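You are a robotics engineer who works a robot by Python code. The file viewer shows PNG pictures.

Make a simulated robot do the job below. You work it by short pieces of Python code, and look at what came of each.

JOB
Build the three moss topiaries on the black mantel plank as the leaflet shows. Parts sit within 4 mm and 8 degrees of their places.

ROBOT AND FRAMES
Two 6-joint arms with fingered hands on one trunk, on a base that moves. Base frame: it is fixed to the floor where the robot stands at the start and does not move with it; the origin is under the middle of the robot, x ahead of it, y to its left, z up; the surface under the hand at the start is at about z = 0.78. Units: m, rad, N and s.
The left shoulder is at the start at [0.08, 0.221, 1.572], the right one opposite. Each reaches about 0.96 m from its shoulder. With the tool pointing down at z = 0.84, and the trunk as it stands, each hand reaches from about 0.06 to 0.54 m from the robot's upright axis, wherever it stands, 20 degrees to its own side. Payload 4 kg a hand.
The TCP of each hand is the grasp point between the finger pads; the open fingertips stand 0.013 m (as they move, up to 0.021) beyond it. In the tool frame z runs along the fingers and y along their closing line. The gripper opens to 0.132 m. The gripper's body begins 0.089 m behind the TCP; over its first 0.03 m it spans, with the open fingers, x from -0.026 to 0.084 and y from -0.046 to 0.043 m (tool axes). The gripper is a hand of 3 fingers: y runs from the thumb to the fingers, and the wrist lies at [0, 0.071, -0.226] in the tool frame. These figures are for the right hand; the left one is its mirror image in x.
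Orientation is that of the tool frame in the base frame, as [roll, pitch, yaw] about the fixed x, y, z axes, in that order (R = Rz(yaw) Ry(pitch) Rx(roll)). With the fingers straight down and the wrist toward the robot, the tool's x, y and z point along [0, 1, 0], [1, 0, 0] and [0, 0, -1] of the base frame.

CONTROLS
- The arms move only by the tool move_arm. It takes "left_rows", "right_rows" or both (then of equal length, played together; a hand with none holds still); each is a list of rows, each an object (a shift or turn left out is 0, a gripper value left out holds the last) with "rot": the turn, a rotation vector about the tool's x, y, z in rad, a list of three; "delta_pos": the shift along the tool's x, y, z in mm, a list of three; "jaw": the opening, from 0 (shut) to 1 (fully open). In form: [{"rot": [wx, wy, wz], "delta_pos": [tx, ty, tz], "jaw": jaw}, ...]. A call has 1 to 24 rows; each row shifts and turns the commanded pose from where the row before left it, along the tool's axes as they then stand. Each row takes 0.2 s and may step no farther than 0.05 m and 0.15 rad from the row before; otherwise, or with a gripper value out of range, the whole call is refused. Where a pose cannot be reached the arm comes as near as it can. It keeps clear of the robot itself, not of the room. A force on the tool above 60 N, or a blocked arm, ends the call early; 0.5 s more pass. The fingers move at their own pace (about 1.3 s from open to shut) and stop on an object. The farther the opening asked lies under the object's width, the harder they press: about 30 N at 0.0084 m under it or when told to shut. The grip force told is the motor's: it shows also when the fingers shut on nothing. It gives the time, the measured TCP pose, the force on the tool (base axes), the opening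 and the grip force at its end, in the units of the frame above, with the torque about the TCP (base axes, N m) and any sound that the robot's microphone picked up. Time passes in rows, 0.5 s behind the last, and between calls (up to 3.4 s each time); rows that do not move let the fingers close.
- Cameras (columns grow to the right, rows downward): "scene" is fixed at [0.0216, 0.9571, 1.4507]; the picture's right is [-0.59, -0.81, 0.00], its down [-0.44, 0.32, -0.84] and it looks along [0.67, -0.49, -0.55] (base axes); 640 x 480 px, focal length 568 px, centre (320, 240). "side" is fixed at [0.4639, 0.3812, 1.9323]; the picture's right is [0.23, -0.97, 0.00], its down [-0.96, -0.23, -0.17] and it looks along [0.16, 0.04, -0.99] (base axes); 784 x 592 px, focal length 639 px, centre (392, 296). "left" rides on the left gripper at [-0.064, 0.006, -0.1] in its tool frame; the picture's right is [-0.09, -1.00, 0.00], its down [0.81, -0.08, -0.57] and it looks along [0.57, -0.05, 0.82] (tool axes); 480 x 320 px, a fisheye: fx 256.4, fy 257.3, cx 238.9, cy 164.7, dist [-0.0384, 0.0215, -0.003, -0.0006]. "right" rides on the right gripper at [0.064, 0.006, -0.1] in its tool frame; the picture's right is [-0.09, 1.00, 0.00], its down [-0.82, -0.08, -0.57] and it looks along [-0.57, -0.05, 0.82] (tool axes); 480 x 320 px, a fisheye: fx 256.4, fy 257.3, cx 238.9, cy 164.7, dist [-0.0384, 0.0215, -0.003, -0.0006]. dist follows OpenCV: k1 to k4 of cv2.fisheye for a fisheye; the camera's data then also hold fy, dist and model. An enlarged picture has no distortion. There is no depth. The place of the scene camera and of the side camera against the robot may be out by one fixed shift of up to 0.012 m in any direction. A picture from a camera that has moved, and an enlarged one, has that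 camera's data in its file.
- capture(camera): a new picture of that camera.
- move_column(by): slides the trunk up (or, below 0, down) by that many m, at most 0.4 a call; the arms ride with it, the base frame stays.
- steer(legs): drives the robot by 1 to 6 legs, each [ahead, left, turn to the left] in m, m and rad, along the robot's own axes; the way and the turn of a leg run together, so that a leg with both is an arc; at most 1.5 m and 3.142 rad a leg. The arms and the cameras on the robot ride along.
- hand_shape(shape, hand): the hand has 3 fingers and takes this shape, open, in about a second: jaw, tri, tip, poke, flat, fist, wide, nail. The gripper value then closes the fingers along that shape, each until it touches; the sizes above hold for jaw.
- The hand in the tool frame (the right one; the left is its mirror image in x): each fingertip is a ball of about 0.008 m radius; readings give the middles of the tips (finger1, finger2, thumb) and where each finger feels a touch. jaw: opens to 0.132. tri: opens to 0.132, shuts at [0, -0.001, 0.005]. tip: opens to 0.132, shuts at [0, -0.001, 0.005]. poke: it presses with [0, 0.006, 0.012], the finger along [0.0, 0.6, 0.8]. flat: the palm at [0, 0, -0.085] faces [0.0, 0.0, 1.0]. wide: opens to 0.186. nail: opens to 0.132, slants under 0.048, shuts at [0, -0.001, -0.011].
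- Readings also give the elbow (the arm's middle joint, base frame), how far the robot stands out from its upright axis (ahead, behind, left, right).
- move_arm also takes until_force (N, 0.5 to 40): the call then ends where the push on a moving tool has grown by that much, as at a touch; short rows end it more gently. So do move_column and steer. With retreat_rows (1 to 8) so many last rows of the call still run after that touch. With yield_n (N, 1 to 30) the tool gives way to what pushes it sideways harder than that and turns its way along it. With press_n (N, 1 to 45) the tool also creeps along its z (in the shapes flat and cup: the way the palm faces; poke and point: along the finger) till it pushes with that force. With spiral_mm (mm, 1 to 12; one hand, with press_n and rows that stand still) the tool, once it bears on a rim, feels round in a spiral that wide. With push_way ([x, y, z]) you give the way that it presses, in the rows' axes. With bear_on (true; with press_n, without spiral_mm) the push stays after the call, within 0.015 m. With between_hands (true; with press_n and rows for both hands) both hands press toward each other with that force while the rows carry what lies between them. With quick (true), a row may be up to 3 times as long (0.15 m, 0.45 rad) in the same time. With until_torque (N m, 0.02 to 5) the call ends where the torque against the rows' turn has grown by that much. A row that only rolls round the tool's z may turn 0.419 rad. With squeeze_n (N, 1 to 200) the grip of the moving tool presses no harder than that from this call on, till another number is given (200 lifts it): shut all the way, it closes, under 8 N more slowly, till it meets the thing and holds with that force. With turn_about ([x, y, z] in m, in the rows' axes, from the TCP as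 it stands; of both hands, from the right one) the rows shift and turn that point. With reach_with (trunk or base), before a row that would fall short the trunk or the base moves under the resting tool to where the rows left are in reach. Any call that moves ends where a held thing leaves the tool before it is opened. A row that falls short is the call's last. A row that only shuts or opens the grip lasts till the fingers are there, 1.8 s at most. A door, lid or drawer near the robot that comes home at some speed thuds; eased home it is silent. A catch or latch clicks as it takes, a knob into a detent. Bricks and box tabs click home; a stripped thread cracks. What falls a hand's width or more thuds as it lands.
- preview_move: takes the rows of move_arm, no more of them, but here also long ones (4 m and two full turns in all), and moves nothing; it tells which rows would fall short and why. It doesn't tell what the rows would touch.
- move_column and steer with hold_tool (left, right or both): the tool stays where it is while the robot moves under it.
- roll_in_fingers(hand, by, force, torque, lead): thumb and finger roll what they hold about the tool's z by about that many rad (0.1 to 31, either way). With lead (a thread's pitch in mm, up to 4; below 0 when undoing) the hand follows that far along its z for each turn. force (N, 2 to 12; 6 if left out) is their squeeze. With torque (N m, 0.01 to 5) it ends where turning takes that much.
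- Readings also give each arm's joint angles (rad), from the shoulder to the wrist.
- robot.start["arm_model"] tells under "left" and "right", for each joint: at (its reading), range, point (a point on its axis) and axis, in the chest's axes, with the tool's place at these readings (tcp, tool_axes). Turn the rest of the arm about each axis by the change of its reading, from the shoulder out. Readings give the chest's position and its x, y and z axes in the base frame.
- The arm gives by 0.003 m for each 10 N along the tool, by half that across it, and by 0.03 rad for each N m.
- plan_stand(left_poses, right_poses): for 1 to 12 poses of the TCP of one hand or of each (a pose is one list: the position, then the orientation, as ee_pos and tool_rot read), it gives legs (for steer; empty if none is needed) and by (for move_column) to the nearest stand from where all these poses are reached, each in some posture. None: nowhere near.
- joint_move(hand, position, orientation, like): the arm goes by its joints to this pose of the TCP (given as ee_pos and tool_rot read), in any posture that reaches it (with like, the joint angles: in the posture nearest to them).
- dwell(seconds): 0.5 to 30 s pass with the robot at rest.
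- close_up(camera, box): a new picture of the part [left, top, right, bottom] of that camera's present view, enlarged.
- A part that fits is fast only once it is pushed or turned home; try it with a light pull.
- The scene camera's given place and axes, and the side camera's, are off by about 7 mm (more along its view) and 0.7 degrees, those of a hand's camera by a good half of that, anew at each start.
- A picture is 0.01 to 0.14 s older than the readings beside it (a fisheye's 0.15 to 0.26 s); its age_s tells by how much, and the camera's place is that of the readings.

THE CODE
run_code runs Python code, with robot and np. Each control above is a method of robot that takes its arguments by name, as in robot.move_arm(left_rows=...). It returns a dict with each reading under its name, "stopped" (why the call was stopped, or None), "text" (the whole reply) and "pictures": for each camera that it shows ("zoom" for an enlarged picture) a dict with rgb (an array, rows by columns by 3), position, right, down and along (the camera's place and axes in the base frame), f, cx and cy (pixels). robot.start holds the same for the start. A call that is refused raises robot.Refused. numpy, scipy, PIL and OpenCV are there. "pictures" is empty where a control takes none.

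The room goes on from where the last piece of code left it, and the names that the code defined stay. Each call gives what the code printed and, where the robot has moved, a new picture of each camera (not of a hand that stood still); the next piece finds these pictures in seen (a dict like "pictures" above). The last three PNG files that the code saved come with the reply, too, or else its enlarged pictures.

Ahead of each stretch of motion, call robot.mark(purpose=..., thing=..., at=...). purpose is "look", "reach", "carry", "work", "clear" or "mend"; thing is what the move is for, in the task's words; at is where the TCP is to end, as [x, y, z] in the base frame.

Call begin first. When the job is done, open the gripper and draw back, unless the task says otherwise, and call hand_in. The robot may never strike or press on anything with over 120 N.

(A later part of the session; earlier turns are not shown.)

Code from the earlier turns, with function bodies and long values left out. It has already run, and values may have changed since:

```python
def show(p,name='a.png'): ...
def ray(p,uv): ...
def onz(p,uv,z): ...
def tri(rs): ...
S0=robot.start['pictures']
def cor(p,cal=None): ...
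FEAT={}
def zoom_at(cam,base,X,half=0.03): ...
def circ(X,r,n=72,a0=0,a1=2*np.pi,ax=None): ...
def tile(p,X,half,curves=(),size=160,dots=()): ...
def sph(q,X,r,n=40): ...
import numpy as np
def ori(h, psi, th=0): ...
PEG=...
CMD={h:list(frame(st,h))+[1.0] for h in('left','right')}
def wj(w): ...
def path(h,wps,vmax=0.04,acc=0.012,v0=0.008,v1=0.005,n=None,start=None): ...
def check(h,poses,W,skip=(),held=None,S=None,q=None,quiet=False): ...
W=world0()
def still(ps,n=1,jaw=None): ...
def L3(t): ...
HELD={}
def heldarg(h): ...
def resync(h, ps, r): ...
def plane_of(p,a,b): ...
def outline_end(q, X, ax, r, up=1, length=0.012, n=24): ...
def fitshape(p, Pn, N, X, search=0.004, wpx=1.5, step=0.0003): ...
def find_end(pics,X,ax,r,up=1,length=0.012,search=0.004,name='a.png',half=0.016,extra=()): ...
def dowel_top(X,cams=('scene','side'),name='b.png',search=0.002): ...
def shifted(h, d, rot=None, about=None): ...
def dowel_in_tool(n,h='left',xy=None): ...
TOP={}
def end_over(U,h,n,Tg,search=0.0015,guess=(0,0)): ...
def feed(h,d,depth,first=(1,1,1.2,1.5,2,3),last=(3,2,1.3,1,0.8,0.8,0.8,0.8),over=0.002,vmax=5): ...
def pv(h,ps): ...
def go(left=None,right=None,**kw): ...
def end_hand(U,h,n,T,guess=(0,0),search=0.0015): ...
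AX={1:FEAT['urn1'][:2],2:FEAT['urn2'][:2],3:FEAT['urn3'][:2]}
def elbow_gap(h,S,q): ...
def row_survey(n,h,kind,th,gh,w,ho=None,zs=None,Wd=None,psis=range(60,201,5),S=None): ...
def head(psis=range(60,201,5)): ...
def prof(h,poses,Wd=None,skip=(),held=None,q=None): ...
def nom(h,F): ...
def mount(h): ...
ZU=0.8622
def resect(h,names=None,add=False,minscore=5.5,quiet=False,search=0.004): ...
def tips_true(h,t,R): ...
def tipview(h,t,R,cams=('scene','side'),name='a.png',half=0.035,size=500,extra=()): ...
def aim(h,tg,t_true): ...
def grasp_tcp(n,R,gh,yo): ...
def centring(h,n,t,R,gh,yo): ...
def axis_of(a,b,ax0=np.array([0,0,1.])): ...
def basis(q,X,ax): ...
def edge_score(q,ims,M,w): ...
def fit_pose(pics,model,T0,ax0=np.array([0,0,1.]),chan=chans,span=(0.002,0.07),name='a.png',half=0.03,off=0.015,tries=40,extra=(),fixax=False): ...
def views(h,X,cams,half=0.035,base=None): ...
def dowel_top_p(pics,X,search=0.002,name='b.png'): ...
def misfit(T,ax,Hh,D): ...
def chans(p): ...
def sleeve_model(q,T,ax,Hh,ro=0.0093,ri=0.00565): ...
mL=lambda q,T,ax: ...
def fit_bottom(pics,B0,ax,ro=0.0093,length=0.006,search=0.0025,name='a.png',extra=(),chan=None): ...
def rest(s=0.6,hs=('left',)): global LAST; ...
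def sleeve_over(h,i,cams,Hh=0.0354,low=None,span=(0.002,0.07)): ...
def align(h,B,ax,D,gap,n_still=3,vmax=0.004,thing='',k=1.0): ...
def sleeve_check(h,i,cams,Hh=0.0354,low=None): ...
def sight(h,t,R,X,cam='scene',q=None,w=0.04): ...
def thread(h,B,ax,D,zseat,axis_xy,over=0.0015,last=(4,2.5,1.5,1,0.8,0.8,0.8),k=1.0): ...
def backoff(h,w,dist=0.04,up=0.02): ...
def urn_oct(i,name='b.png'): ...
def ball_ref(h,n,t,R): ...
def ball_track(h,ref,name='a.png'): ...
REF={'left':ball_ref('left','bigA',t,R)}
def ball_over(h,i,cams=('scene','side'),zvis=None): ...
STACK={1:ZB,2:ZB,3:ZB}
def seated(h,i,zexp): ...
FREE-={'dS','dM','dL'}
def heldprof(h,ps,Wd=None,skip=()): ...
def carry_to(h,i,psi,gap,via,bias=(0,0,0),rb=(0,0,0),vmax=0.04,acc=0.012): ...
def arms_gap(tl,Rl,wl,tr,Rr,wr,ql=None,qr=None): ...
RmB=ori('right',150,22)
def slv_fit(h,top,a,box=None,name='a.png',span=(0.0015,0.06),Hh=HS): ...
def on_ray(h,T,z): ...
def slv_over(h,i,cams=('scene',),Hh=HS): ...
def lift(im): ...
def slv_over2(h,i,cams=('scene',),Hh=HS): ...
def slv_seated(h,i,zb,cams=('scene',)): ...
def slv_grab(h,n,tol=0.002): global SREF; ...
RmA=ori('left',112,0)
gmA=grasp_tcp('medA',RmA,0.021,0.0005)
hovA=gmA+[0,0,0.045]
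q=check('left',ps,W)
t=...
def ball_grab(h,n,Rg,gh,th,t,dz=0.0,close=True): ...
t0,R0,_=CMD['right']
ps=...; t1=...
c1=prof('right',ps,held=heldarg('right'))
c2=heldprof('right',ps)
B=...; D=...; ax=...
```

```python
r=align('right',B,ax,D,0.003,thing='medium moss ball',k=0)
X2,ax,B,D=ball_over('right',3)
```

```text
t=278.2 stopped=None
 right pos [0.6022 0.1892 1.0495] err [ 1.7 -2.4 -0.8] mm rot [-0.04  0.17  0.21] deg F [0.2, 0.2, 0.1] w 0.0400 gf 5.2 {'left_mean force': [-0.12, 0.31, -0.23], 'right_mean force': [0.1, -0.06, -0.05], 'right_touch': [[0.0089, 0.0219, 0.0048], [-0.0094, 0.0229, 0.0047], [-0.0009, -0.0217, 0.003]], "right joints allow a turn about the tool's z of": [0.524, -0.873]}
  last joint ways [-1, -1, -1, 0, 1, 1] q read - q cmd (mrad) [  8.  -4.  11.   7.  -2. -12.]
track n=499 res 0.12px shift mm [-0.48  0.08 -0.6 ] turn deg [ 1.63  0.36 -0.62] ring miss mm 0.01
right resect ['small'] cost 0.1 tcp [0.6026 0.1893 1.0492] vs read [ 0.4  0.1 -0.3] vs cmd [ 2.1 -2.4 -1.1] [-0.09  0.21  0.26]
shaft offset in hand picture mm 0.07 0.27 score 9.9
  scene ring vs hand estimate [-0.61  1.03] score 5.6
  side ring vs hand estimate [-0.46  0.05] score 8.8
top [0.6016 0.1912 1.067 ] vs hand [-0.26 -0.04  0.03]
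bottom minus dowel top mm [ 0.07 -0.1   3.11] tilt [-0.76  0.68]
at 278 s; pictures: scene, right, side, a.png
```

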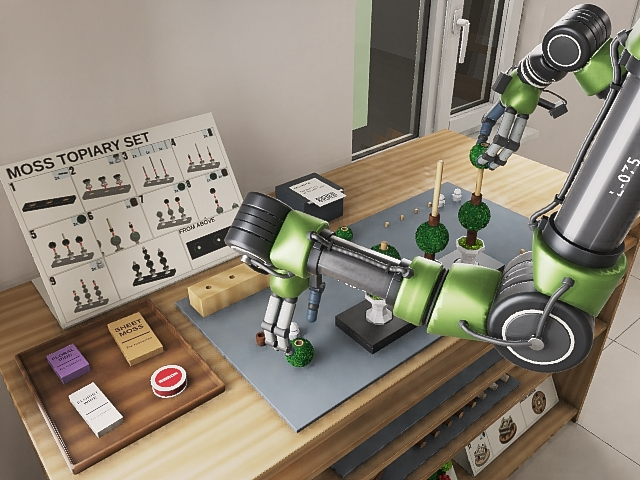

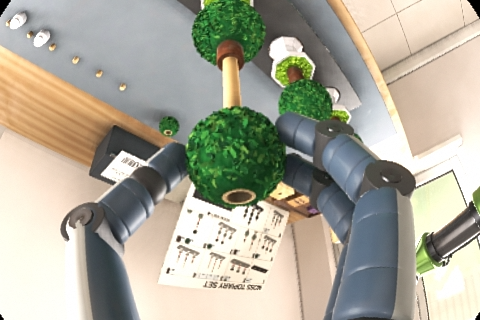

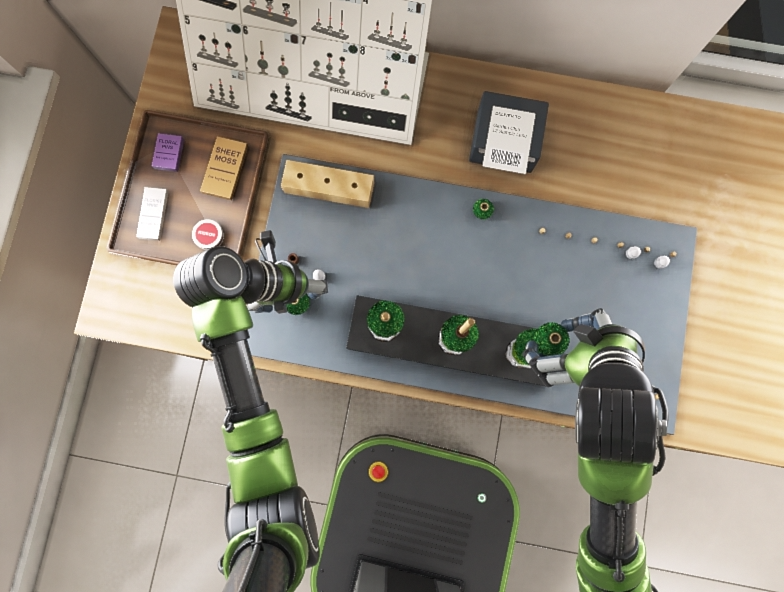

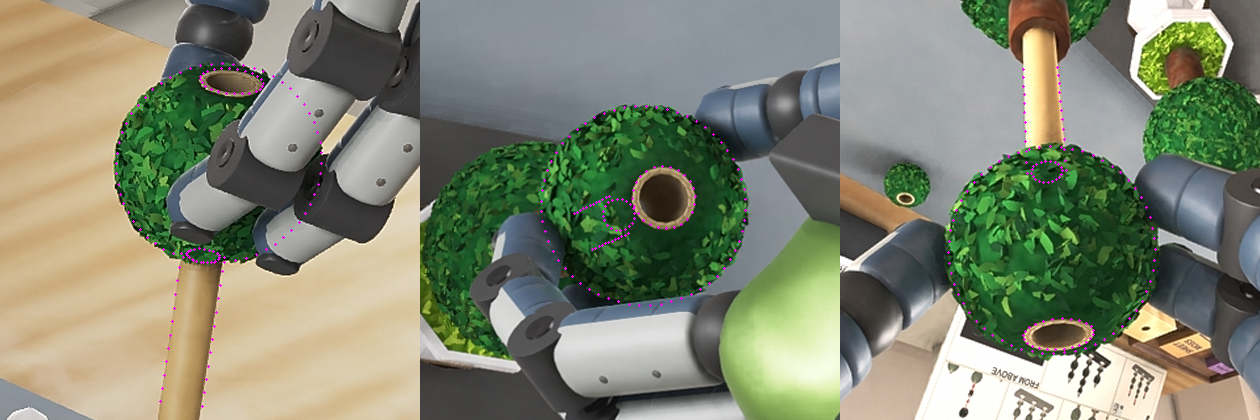

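```python
def axis_for(D,zseat,delta): return D[:2]+np.array(delta)/1000/((D[2]-zseat)/(D[2]-ZU))
ps=thread('right',B,ax,D,0.9698,axis_for(D,0.9698,(0.5,-2.9)),over=0.0015,k=0,last=(3.5,2.2,1.5,1,1,0.8))
print(len(ps),np.round(np.diff([CMD['right'][0][2]]+[p[0][2] for p in ps])*1000,1)); c1=prof('right',ps,held=heldarg('right'))
if c1.min()>0.005:
    robot.mark(purpose='carry',thing='medium moss ball',at=L3(ps[-1][0])); r=go(right=ps,until_force=2); resync('right',ps,r)
    X=seated('right',3,1.0118)
```

```text
20 [-1.6 -1.3 -1.3 -1.5 -2.  -3.  -5.  -4.4 -4.4 -4.4 -4.4 -4.4 -4.4 -4.4 -3.5 -2.2 -1.5 -1.  -1.  -0.8]
22:dM 21 21 20 19 17 15 15 15 15 15 15 15 15 15 16 16 16 16 16
t=282.8 stopped=None
 right pos [0.6034 0.1884 0.9937] err [ 2.5 -0.3  0.1] mm rot [-0.04  0.17  0.21] deg F [-0.3, 0.3, 0.4] w 0.0409 gf 4.6 {'right_touch': [[0.0091, 0.0209, 0.0043], [-0.0093, 0.0225, 0.0046], [-0.0015, -0.0225, 0.004]], "right joints allow a turn about the tool's z of": [0.698, -0.698]}
  last joint ways [1, -1, -1, 0, 1, 1] q read - q cmd (mrad) [  3.  -3.  10.   5.  -3. -10.]
track n=497 res 0.09px shift mm [-0.52 -0.65 -1.13] turn deg [ 0.4   0.34 -0.7 ] ring miss mm 0.03
ball top [0.6035 0.1896 1.0118] minus expected mm [2.1 1.8 0. ]
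at 283 s; pictures: scene, right, side, a.png
```

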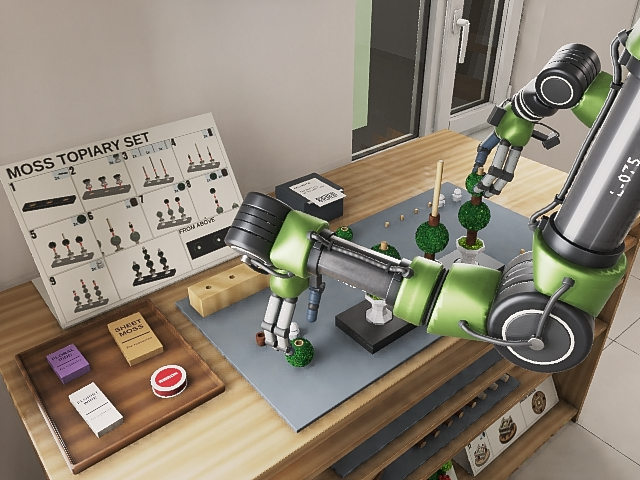

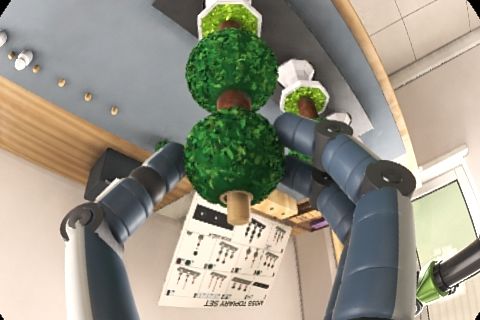

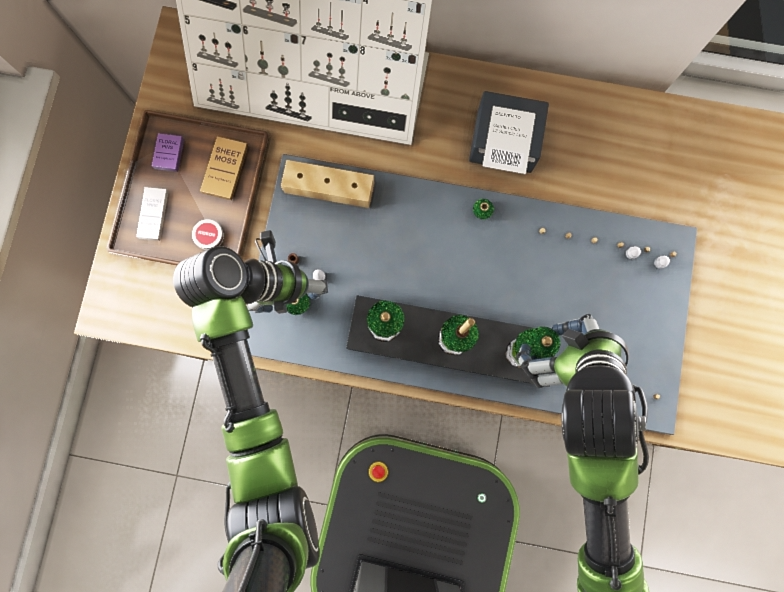

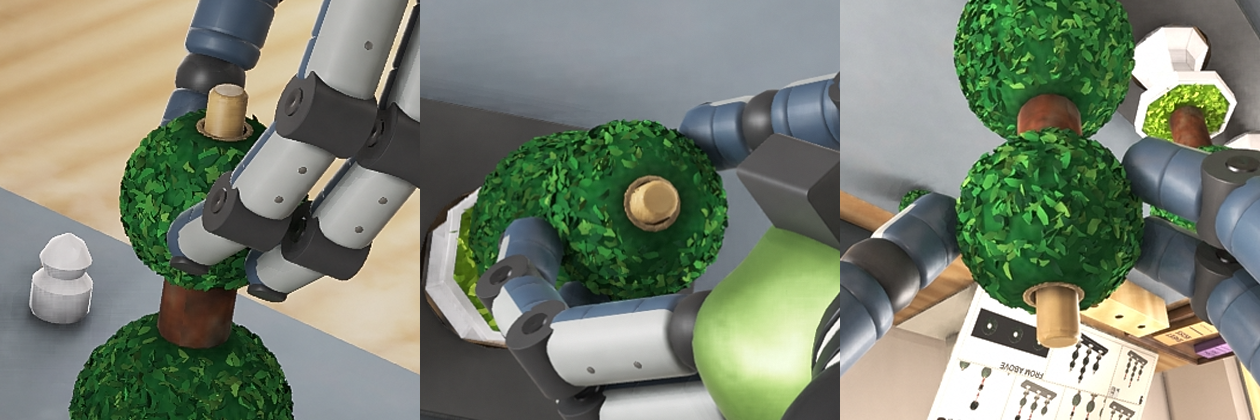

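```python
W['medB']=np.r_[AX[3],0.9698]; STACK[3]=1.0118
W8=dict(W); W8['medA']=np.r_[AX[2],0.9698]; W8['slvA']=np.r_[AX[2],1.0118]
head()
for th in(0,12,20):
    row_survey('small','right','pick',th,0.015,0.05,Wd=W8); row_survey('small','right','put',th,0.015,0.05,2,1.030,Wd=W8)
row_survey('small','left','pick',0,0.015,0.05,Wd=W8); row_survey('small','left','put',0,0.015,0.05,2,1.030,Wd=W8)
W9=dict(W8); W9['small']=np.r_[AX[2],1.03]
for n in('finB','finC'): row_survey(n,'right','pick',0,0.0115,0.032,Wd=W9)
row_survey('finB','right','put',0,0.0115,0.032,2,1.06,Wd=W9); row_survey('finC','right','put',0,0.0115,0.032,3,1.0118,Wd=W9)
row_survey('finA','left','pick',0,0.0115,0.032,Wd=W9); row_survey('finA','left','put',0,0.0115,0.032,1,0.9516,Wd=W9)
show(np.hstack([tile(p,FEAT['finB']*0.5+FEAT['finC']*0.5-[0,0,0.015],0.06,[],600) for p in views('right',FEAT['finB']*0.5+FEAT['finC']*0.5-[0,0,0.015],('scene','side'),0.06)]),'a.png')
```

```text
60  65  70  75  80  85  90  95 100 105 110 115 120 125 130 135 140 145 150 155 160 165 170 175 180 185 190 195 200
small r pick   0   .   .   .   .   .   .   .   .   .   .   .   .   .   .   .   .   .   .   .   .   .   .   .   .   .   .   .   .   .
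small r put2   0  J6  J6  J6  J6  J6  J6  J6  J6  J6  J6  J6  J6  J6  J6  J6  J6  J6  J6  J6  13  13  13  13  13  13  13  13  13  13
small r pick  12   .   .   .   .   .   .   .   .   .   .   .   .   .   .   .   .   .   .   .   .   .   .   .   .   .   .   .   .   .
small r put2  12  J6  J6  J6  J6  J6  J6  J6  J6  J6  J6  J6  J6  J6  J6  J6  J6  J6  13  13  13  13  13  13  13  13  13  13  13  13
small r pick  20   .   .   .   .   .   .   .   .   .   .   .   .   .   .   .   .   .   .  27  26  26   .   .   .   .   .   .   .   .
small r put2  20  J6  J6  J6  J6  J6  J6  J6  J6  J6  J6  J6  J6  J6  J6  13  13  13  13  13  13  13  13  13  13  13  13  13  13  13
small l pick   0   .   .   .   .   .   .   .   .   .   .   .   .   .   .  41  36  31  25  20  15  J7  J7  J7   0  -1  -3  -2  -1   0
small l put2   0  J6  J6  J6  J6  J6  J6  J6  J6  J6  13  13  13  13  13  13  13  13  J7  J7  J7  J7  J7  J7  13  13  13  13  13  13
finB  r pick   0   .   .   .   .   .   .   .   .   .   .   .  -9  -9  -9  -7  -4  -2   0   1   3   5   7   9  J7  J7  J7  13  12  10
finC  r pick   0   .   .   .   .   .   .   .   .   .   .  -3  -3  -5  -7  -9  -9  -9  -9  -8  -6  -4  -2  J7  J7  J7   6   7   9  10
finB  r put2   0  J6  J6  J6  J6  J6  J6  J6  J6  J6  J6  J6  J6  J6  J6  J6  J6  J6  J6  J6   8   8   8   8   8   8   8   8   8   8
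finC  r put3   0  J6  J6  J6  J6  J6  J6  J6  J6  J6  J6  J6  J6  J6  J6  J6   8   8   8   8   8   8   8   8   8   8   8   8  J7  J7
finA  l pick   0  J6  J6  J6  J6  J6  32  33  35  37  39  42  44  47  50  53  56  59  62  64  65  63  60  58  56  53  50  J7  J7  J7
finA  l put1   0  J6  J6  J6  J6  J6  J6  J6  J6   7   7   7   7   7   7   7   7   7   7   7   7   7   7  J7  J7  J7   7   7   7   7
at 283 s; pictures: a.png
```

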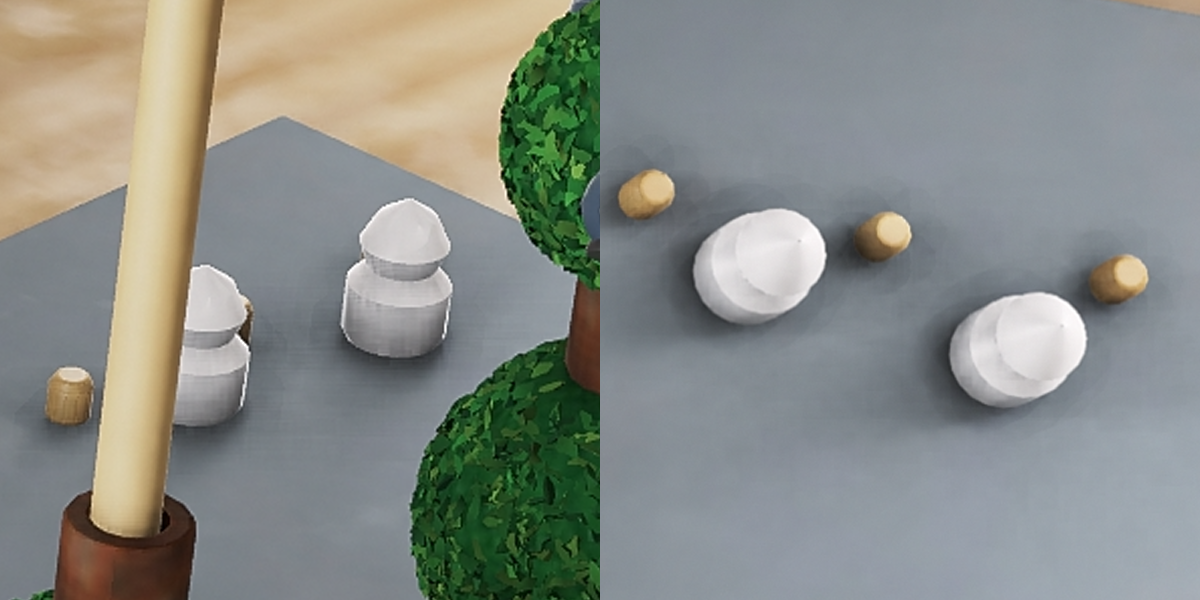

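```python
head()
for n in('finB','finC'): row_survey(n,'right','pick',0,0.018,0.03,Wd=W9)
for n in('finB','finC'): row_survey(n,'right','pick',10,0.018,0.03,Wd=W9)
X=W['finC']+[0,0,0.016]; p=zoom_at('scene',S0['scene'],X,0.02); q=cor(p)
prof_=[(0,0.0105),(0.0125,0.0105),(0.016,0.0065),(0.0215,0.009),(0.031,0)]
ts=[]
for n,cm in(('finC','scene'),('finA','scene'),('finA','left')):
    X=W[n]+[0,0,0.016]; p=views('left',X,(cm,),0.02,resect('left',quiet=True)[0] if cm=='left' else None)[0]
    ts.append(tile(p,X,0.022,[circ(W[n]+[0,0,z],max(r_,1e-4),50) for z,r_ in prof_],420))
show(np.hstack(ts),'a.png')
```

```text
60  65  70  75  80  85  90  95 100 105 110 115 120 125 130 135 140 145 150 155 160 165 170 175 180 185 190 195 200
finB  r pick   0   .   .   .   .   .   .   .   .   .   .  -2  -2  -2  -2  -2  -1   0   1   2   4   6   7   9  J7  J7  J7  14  12  10
finC  r pick   0   .   .   .   .   .   .   .   .   .   0   0   0  -1  -2  -2  -2  -2  -2  -2  -2  -1   0  J7  J7  J7   6   8  10  11
finB  r pick  10   .   .   .   .   0   0   0  -1  -2  -2  -2  -2  -2  -2  -2  -1   0   1   2   4   6   7  J7  J7  J7  14  14  12  10
finC  r pick  10   .   .   .   0   1   0   0   0   1   1   0   0  -1  -2  -2  -2  -2  -2  -2  -2  -1  J7  J7  J7   5   6   8  10  11
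at 283 s; pictures: a.png
```

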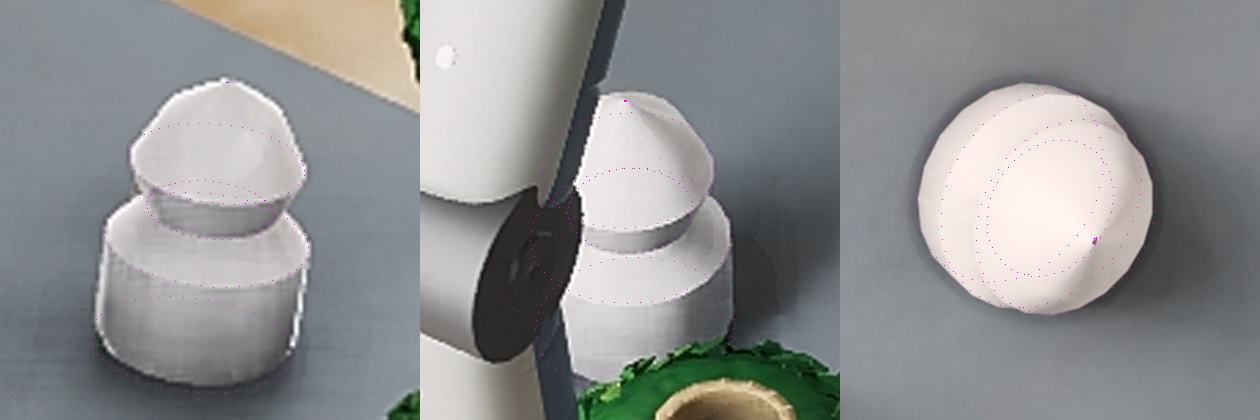

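```python
RfC=ori('right',166,0); gfC=grasp_tcp('finC',RfC,0.019,0.001); hovC=gfC+[0,0,0.04]
t0,R0,_=CMD['right']; st=(t0,R0,wj(0.064))
ps=[st]+path('right',[(t0+[-0.012,-0.035,0.045],R0,None,0.03),(np.r_[0.66,0.07,1.02],ori('right',152,14),wj(0.05),0.06),(hovC+[-0.01,0.005,0.05],RfC,wj(0.03),0.04),(hovC,RfC)],vmax=0.04,acc=0.012,start=st)
print(len(ps)); c1=prof('right',ps); q=check('right',ps,W); print(pv('right',ps))
dn=[(gfC+[0,0,z],RfC,wj(0.03)) for z in(0.04,0.03,0.02,0.01,0)]; prof('right',dn,skip=('finC',),q=q); check('right',dn,W,q=q)
print([round(sight('right',hovC,RfC,X,q=q,cam='side')[0]*1000) for X in(TOP[2],TOP[3])])
if c1.min()>0.005 and pv('right',ps+dn):
    robot.mark(purpose='clear',thing='medium moss ball on the right topiary',at=L3(ps[0][0])); r=go(right=ps[:1]); HELD.pop('right')
    robot.mark(purpose='reach',thing='finial',at=L3(hovC)); r=go(right=ps[1:])
    for i in(2,3): TOP[i]=dowel_top(TOP[i],name=None,search=0.004)
    base,t,R=resect('left'); d=centring('left','medA',t,R,0.021,0.0005)
show(np.zeros((8,8,3)))
```

```text
15
7:medB 9 14 19:dM 24:medB 47 74 99 123 124:finB 97:finC 73 48 30 22
right n=15 ikerr 0.0000 margin 0.09(J7@12) dq 0.17 clear 7mm medB@0  q [ 0.06  0.46  0.    1.08 -0.15 -0.86 -2.91]
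True
34:finB 28 18:peg5 9 1
right n=5 ikerr 0.0000 margin 0.10(J7@0) dq 0.05 clear 1mm peg5@4  q [ 0.06  0.49  0.    0.91 -0.17 -0.72 -2.87]
[251, 146]
t=284.1 stopped=None
 right pos [0.603  0.1888 0.9932] err [ 2.1  0.1 -0.4] mm rot [-0.04  0.17  0.21] deg F [0.2, 0.0, -1.1] w 0.0629 gf 0.1 {'left_mean force': [-0.05, 0.07, 0.18], 'right_mean force': [0.18, 0.07, 0.52], "right joints allow a turn about the tool's z of": [0.698, -0.698]}
  last joint ways [0, 0, 0, 0, 0, 0] q read - q cmd (mrad) [ 1. -5.  9.  3. -3. -7.]
t=287.4 stopped=None
 right pos [ 0.8261 -0.0313  0.8487] err [ 0.6 -1.2 -2.9] mm rot [0.17 0.23 0.29] deg F [0.0, 0.1, 0.6] w 0.0315 gf 0.0 {"right joints allow a turn about the tool's z of": [1.396, 0.0]}
  last joint ways [1, 1, -1, -1, 1, 1] q read - q cmd (mrad) [  6. -13.  27.  15. -11. -18.]
dowel top [0.5961 0.3067 1.0698] miss [0.16 0.16]
dowel top [0.6025 0.1904 1.0219] miss [0.1 0.1]
left resect ['medA'] cost 0.5 tcp [0.5979 0.5935 0.8598] vs read [0.4 0.7 0.1] vs cmd [-0.8  2.1  1.4] [-0.39 -0.2   0.36]
to go (across, along closing, up) mm [  0.1  -1.9 -46.4]
at 287 s; pictures: scene, right, side, a.png
```

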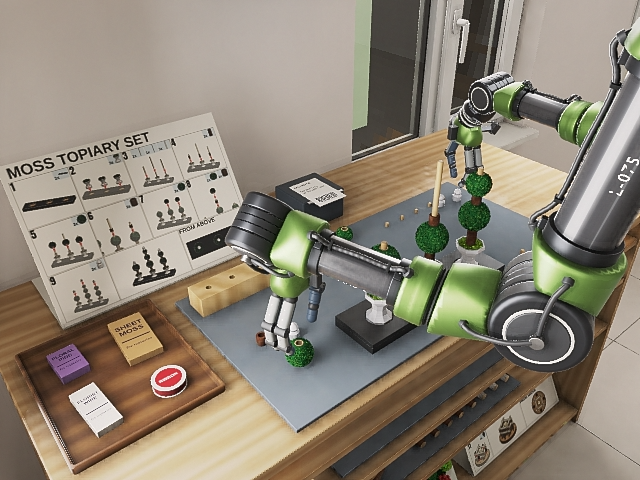

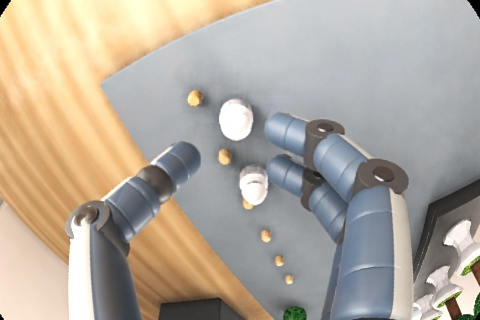

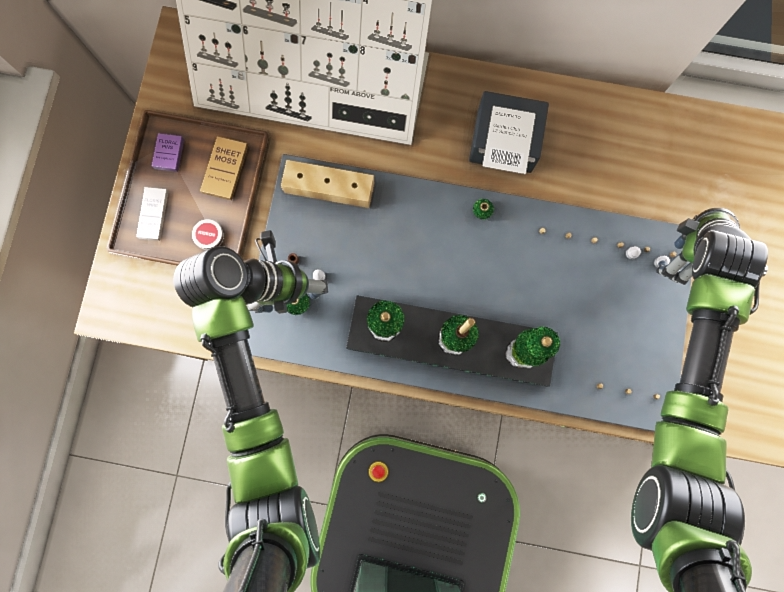

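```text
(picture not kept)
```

```python
ball_grab('left','medA',RmA,0.021,0,t,dz=0.0)
```

```text
33:finA 27 24 16:mat 10
t=289.1 stopped=None
 left pos [0.5995 0.5904 0.8128] err [0.  1.2 0.7] mm rot [-0.48 -0.13  0.32] deg F [0.0, 0.4, 0.4] w 0.0630 gf 0.1 {'left_mean force': [0.0, 0.19, -0.19], 'right_mean force': [0.26, -0.1, -0.14], "left joints allow a turn about the tool's z of": [0.524, -1.396]}
  last joint ways [-1, 0, -1, -1, 1, -1] q read - q cmd (mrad) [  9. -13.  19.   9.  -4.   1.]
left resect ['medA'] cost 0.0 tcp [0.5998 0.5901 0.8126] vs read [ 0.3 -0.3 -0.2] vs cmd [0.3 0.9 0.5] [-0.49 -0.25  0.33]
to go (across, along closing, up) mm [0.5 1.7 0.9]
ring in tool [ 0.0004  0.0019 -0.0174] from map [ 0.0005  0.002  -0.0172] score 9.3
t=290.8 stopped=None
 left pos [0.5994 0.5904 0.8129] err [-0.1  1.2  0.8] mm rot [-0.48 -0.13  0.32] deg F [0.0, -0.3, -0.4] w 0.0396 gf 5.0 {'left_mean force': [0.03, -0.05, 0.0], 'left_touch': [[-0.0095, 0.0215, 0.004], [0.0089, 0.0219, 0.0041], [0.0001, -0.0203, 0.003]], 'right_mean force': [0.03, 0.11, -0.1], "left joints allow a turn about the tool's z of": [0.524, -1.396]}
  last joint ways [0, 0, 0, 0, 0, 0] q read - q cmd (mrad) [  9. -13.  20.   9.  -5.   1.]
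track n=330 res 0.07px shift mm [ 0.02 -0.7  -0.29] turn deg [-0.58 -0.11  0.33] ring miss mm 0.01
{'n': 'medA', 'top': array([ 0.0006,  0.0009, -0.0175]), 'ax': array([ 0.0013, -0.0196, -0.9998]), 'th': 0}
at 291 s; pictures: scene, left, side, a.png
```

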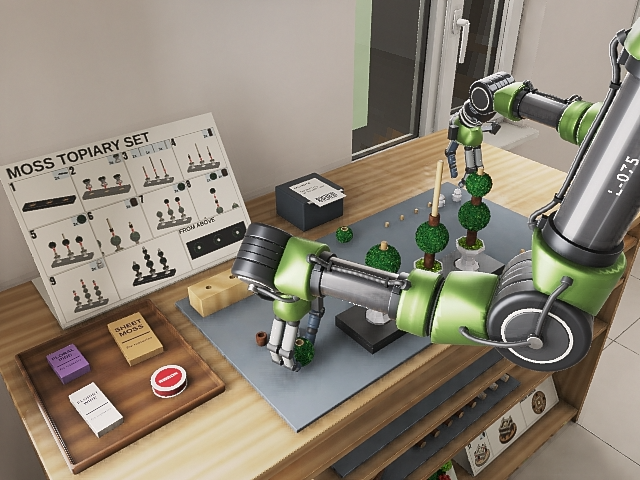

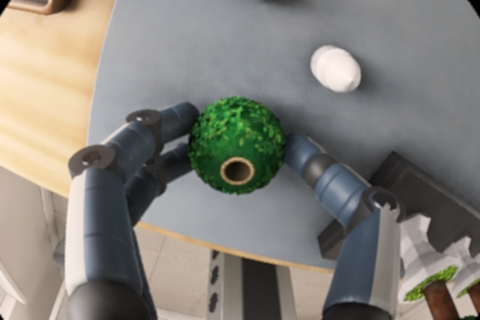

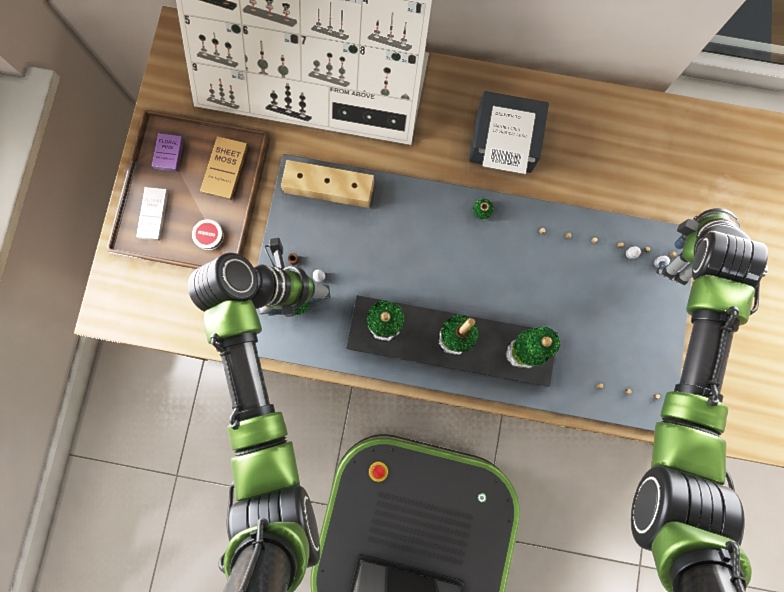

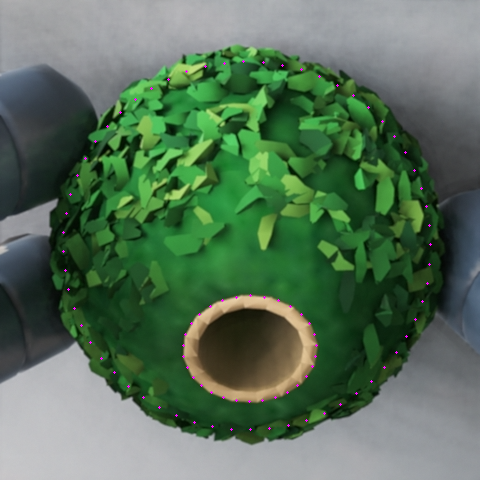

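```python
def peg_obs(p,X,search=0.002,length=0.009):
    q=cor(p); Pn,N=outline_end(q,X-[0,0,0.0012],[0,0,1.],0.005,-1,length,32); C=circ(X,0.0038,36)
    Pn=np.vstack([Pn,C]);N=np.vstack([N,(C-X)/0.0038]); return fitshape(p,Pn,N,X,search,step=0.00025)+(Pn,)
LM={}; ts=[]
for k,xy in enumerate(PEG):
    X=np.r_[xy,0.800]; rs=[];ss=[];pp=[]
    for cm in('scene','side'):
        p=zoom_at(cm,S0[cm],X,0.02); uv,s,Pn=peg_obs(p,X); rs.append(ray(cor(p),uv)); ss.append(round(s,1)); pp.append((p,Pn-X))
    Y,e=tri(rs); print(k,Y,ss,np.round(np.array(e)*1000,2),'side on z',onz(cor(p),uv,0.800))
    ts.append(np.vstack([tile(p,X,0.012,[D_+Y],140) for p,D_ in pp])); LM[k]=(Y,ss,ray(cor(p),uv))
show(np.hstack(ts),'a.png')
```

```text
0 [0.832  0.1904 0.7974] [np.float64(5.7), np.float64(5.8)] [0.28 0.28] side on z [0.8309 0.1907 0.8   ]
1 [0.8346 0.1424 0.7974] [np.float64(5.4), np.float64(5.2)] [0.33 0.33] side on z [0.8335 0.1428 0.8   ]
2 [0.837  0.0946 0.7977] [np.float64(5.6), np.float64(5.6)] [0.31 0.31] side on z [0.836 0.095 0.8  ]
3 [0.8392 0.0468 0.7982] [np.float64(6.8), np.float64(4.6)] [0.8 0.8] side on z [0.8392 0.0479 0.8   ]
4 [ 0.8426 -0.0006  0.7978] [np.float64(3.7), np.float64(4.6)] [0.1 0.1] side on z [0.8418 0.0001 0.8   ]
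5 [ 0.8433 -0.0481  0.8008] [np.float64(3.5), np.float64(4.6)] [0.09 0.09] side on z [ 0.8435 -0.0484  0.8   ]
6 [0.5793 0.0373 0.7978] [np.float64(5.0), np.float64(4.6)] [0.13 0.13] side on z [0.5792 0.038  0.8   ]
7 [ 0.5825 -0.0041  0.8176] [np.float64(3.3), np.float64(4.5)] [1.73 1.73] side on z [ 0.5829 -0.0113  0.8   ]
8 [ 0.5791 -0.0683  0.794 ] [np.float64(4.1), np.float64(4.8)] [8.49 8.49] side on z [ 0.5855 -0.0612  0.8   ]
at 291 s; pictures: a.png
```

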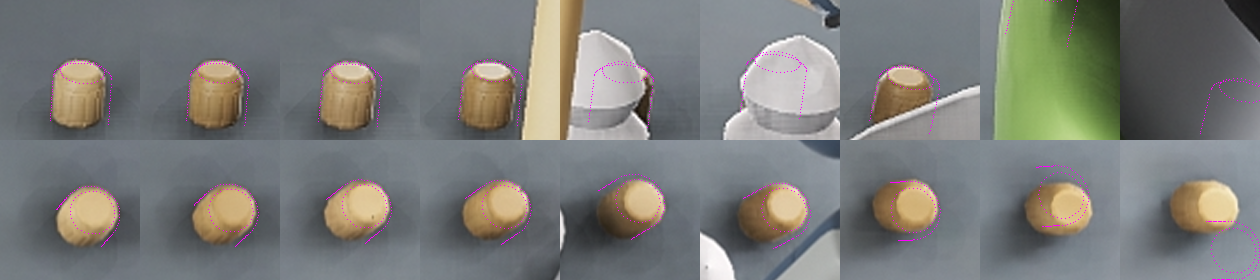

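```python
for k in(0,1,2,6): PEG[k]=tuple(LM[k][0][:2])
PEG[3]=(0.8395,0.0470);PEG[4]=(0.842,-0.0008);PEG[5]=(0.8445,-0.0487)
t0,R0,_=CMD['left']
ps,t1,R1=carry_to('left',2,128,0.007,[(t0+[0,0,0.14],ori('left',118,0),0.07),(np.r_[0.592,0.46,1.10],ori('left',127,0),0.07),(lambda t:t+[0,0,0.02],'end',0.02)],bias=(-2.0,0.2,-2),rb=(0.35,0.1,0))
print(len(ps)); c1=prof('left',ps,held=heldarg('left')); c2=heldprof('left',ps); q=check('left',ps,W,held=heldarg('left'),skip=('medA',))
if c1.min()>0.007 and c2.min()>0.003:
    robot.mark(purpose='carry',thing='medium moss ball',at=L3(t1)); r=go(left=still(ps,4))
    X2,ax,B,D=ball_over('left',2,cams=('scene',))
```

```text
16
22:mat 31:finA 55 81:bigA 84 81 80 85:dS 98 106:dL 80 51 34 37 32 26
held 8:mat 30 52:finA 83 97:bigA 89 84 85:dS 91 101 88:dL 56 28 19 9 1
left n=16 ikerr 0.0000 margin 0.03(J6@9) dq 0.13 clear 16mm dL@15 held 2mm dL@15 q [-0.29  0.18  0.    2.29  0.4  -1.83  2.76]
at 291 s; pictures: none, as the robot has not moved
```

```python
ps,t1,R1=carry_to('left',2,128,0.008,[(t0+[0,-0.005,0.14],ori('left',122,0),0.07),(np.r_[0.596,0.45,1.095],ori('left',131,0),0.07),(lambda t:t+[0,0,0.02],'end',0.02)],bias=(-2.0,0.2,-2),rb=(0.35,0.1,0))
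print(len(ps)); c1=prof('left',ps,held=heldarg('left')); c2=heldprof('left',ps); q=check('left',ps,W,held=heldarg('left'),skip=('medA',))
if c1.min()>0.007 and c2.min()>0.002:
    robot.mark(purpose='carry',thing='medium moss ball',at=L3(t1)); r=go(left=still(ps,4))
    X2,ax,B,D=ball_over('left',2,cams=('scene',))
```

```text
16
21:mat 30:finA 54 79:bigA 81 78 75 79:dS 91 102:dL 77 49 34 38 33 27
held 8:mat 29 50:finA 80 93:bigA 84 77 77:dS 83 94 83:dL 52 27 19 10 2
left n=16 ikerr 0.0000 margin 0.07(J6@10) dq 0.13 clear 17mm dL@15 held 3mm dL@15 q [-0.29  0.18  0.    2.29  0.4  -1.84  2.76]
t=294.9 stopped=None
 left pos [0.5967 0.3112 1.103 ] err [1.3 4.9 2.7] mm rot [-0.16  0.03  0.19] deg F [-0.8, 0.0, -0.4] w 0.0393 gf 5.0 {'left_mean force': [0.09, -0.04, -0.09], 'left_touch': [[-0.0091, 0.0212, 0.0036], [0.0097, 0.0216, 0.004], [-0.0009, -0.0209, 0.0036]], 'right_mean force': [-0.13, -0.19, -0.07], "left joints allow a turn about the tool's z of": [0.524, -0.175]}
  last joint ways [-1, -1, -1, -1, 1, -1] q read - q cmd (mrad) [  6.  -8.  25.   4. -11.   4.]
track n=318 res 0.23px shift mm [-0.23 -0.72 -0.43] turn deg [-0.65 -0.21  0.33] ring miss mm 0.03
left resect [] cost 0.0 tcp [0.5966 0.3109 1.1024] vs read [-0.1 -0.3 -0.6] vs cmd [1.2 4.7 2.1] [-0.19 -0.07  0.27]
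shaft offset in hand picture mm -0.24 -0.29 score 13.9
  scene ring vs hand estimate [-0.81  0.09] score 1.4
top [0.5957 0.3115 1.12  ] vs hand [0. 0. 0.]
bottom minus dowel top mm [-0.41  4.93  8.2 ] tilt [ 0.   -0.28]
at 295 s; pictures: scene, left, side, a.png
```

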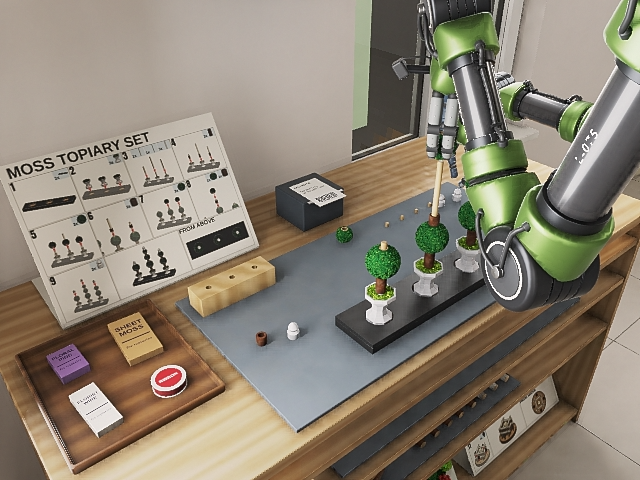

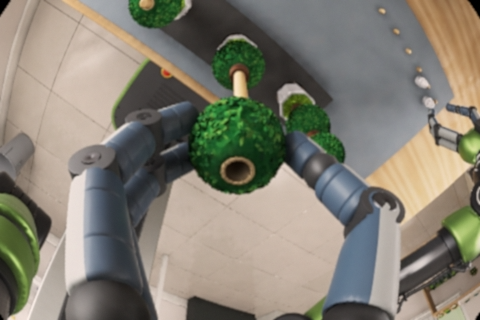

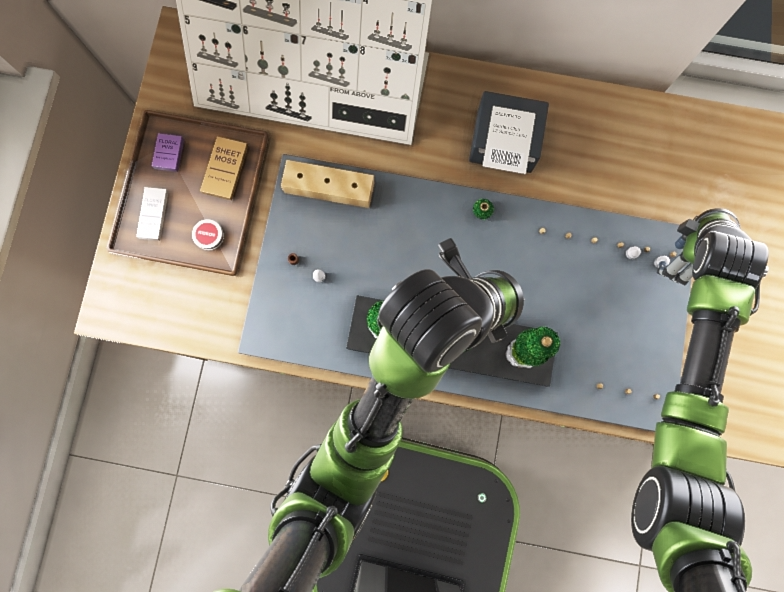

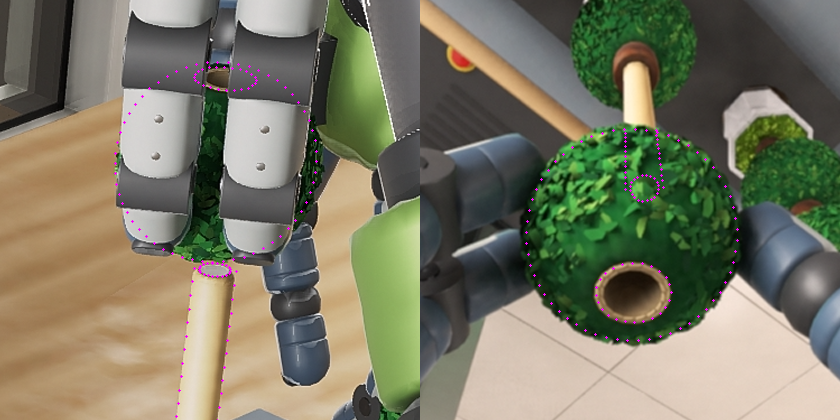

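```python
r=align('left',B,ax,D,0.0033,thing='medium moss ball',k=0)
X2,ax,B,D=ball_over('left',2,cams=('scene',))
p=zoom_at('scene',S0['scene'],X2-[0,0,0.02],0.03); q=cor(p)
show(np.hstack([tile(p,X2,0.012,[circ(X2,0.00715,60),circ(X2,0.00565,60)],450),tile(p,X2-[0,0,0.025],0.032,[sph(q,X2-[0,0,0.021],0.0235,200),circ(D,0.0038,40)],450)]),'b.png')
```

```text
t=296.2 stopped=None
 left pos [0.5971 0.3047 1.0984] err [1.3 3.4 3. ] mm rot [-0.16  0.03  0.19] deg F [0.1, 0.5, 0.0] w 0.0393 gf 4.5 {'left_mean force': [0.3, -0.16, 0.0], 'left_touch': [[-0.0082, 0.0223, 0.0041], [0.0085, 0.0216, 0.0044], [-0.0003, -0.0227, 0.0019]], 'right_mean force': [-0.05, -0.26, 0.04], "left joints allow a turn about the tool's z of": [0.524, -0.175]}
  last joint ways [-1, -1, -1, -1, 1, 0] q read - q cmd (mrad) [  3.  -1.  17.   1. -12.   5.]
track n=318 res 0.23px shift mm [-0.24 -0.72 -0.44] turn deg [-0.66 -0.21  0.34] ring miss mm 0.03
left resect [] cost 0.0 tcp [0.5974 0.3051 1.098 ] vs read [ 0.3  0.4 -0.4] vs cmd [1.6 3.7 2.6] [-0.08 -0.12  0.24]
shaft offset in hand picture mm 0.35 0.31 score 14.1
  scene ring vs hand estimate [ 0.41 -0.04] score 1.3
top [0.5962 0.306  1.1156] vs hand [0. 0. 0.]
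bottom minus dowel top mm [ 0.05 -0.45  3.84] tilt [-0.04 -0.39]
at 296 s; pictures: scene, left, side, a.png, b.png
```

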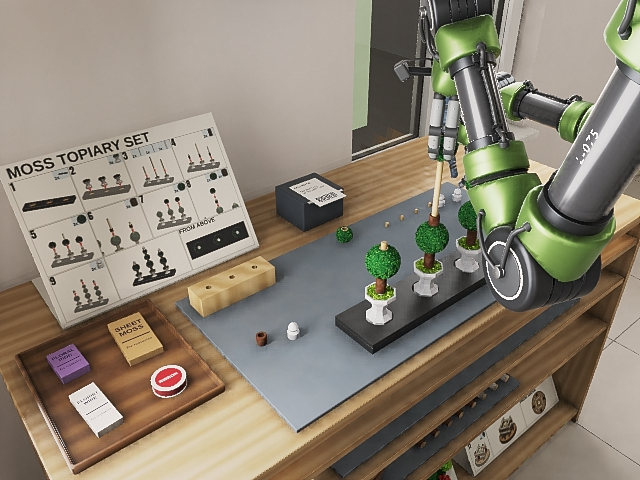

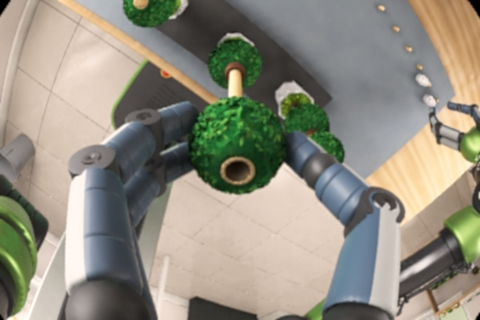

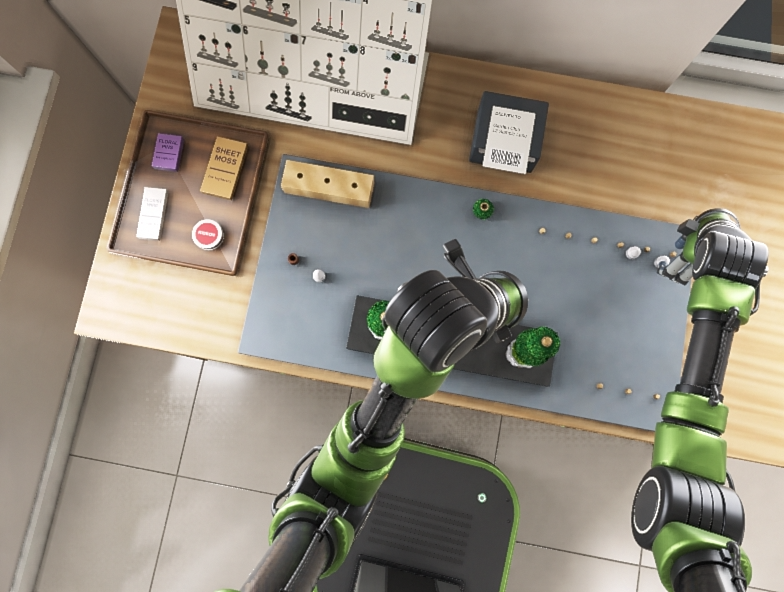

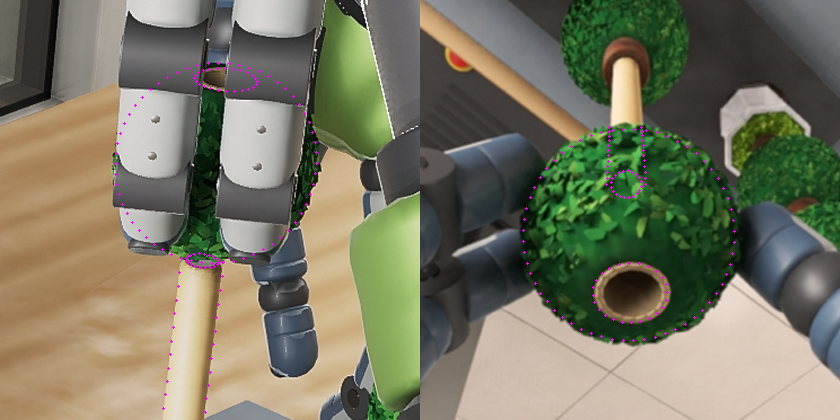

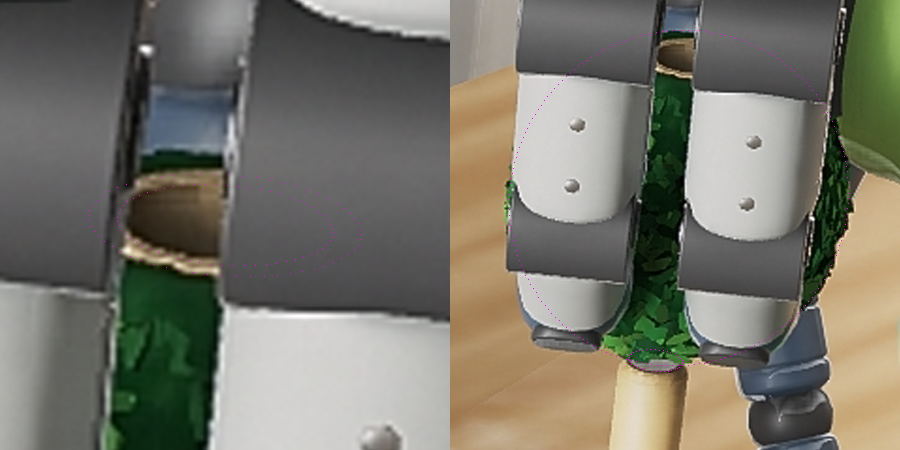

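```python
Bc=B+[-0.0004,-0.0003,0]
ps=thread('left',Bc,ax,D,0.9698,axis_for(D,0.9698,(0.4,1.2)),over=0.0015,k=0,last=(4,2.5,1.5,1,1,0.8))
print(len(ps),np.round(np.diff([CMD['left'][0][2]]+[p[0][2] for p in ps])*1000,1),ps[-1][0]); c1=prof('left',ps,held=heldarg('left'))
def resync2(h,ps,r,dz):
    # after a stop: command = where the tool got, less the steady offset dz (actual - command)
    if r['stopped']:
        m=np.array(r[h+'_ee_pos']); Pz=np.array([p[0] for p in ps]); o=np.argsort(Pz[:,2]); z=np.clip(m[2]-dz,Pz[:,2].min(),Pz[:,2].max())
        CMD[h][0]=np.array([np.interp(z,Pz[o,2],Pz[o,0]),np.interp(z,Pz[o,2],Pz[o,1]),z])
if c1.min()>0.005:
    robot.mark(purpose='carry',thing='medium moss ball',at=L3(ps[-1][0])); r=go(left=ps,until_force=2); resync2('left',ps,r,0.0025)
    X=seated('left',2,1.0118)
```

```text
24 [-2.3 -1.3 -1.3 -1.5 -2.  -3.  -5.  -7.1 -7.1 -7.1 -7.1 -7.1 -7.1 -7.1 -7.1 -7.1 -7.1 -7.1 -4.  -2.5 -1.5 -1.  -1.  -0.8] [0.5966 0.3033 0.9901]
20:dL 19 18 18 17 16 14 14 14 14 14 15 15 15 15 15 15 15 12 10 8 7 6 5
t=302.2 stopped=None
 left pos [0.5991 0.305  0.9935] err [2.5 1.7 3.4] mm rot [-0.16  0.03  0.19] deg F [-0.2, 0.0, -0.2] w 0.0401 gf 4.3 {'left_touch': [[-0.0088, 0.0228, 0.0044], [0.0092, 0.0227, 0.0039], [0.0, -0.0202, 0.0023]], "left joints allow a turn about the tool's z of": [0.873, -0.349]}
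  last joint ways [1, -1, -1, -1, 1, -1] q read - q cmd (mrad) [-0.  0. 16. -3. -8.  6.]
track n=317 res 0.17px shift mm [-0.2  -0.39 -0.89] turn deg [ 0.5  -0.21  0.39] ring miss mm 0.06
ball top [0.5977 0.3061 1.0116] minus expected mm [ 1.4 -1.  -0.2]
at 302 s; pictures: scene, left, side, a.png
```

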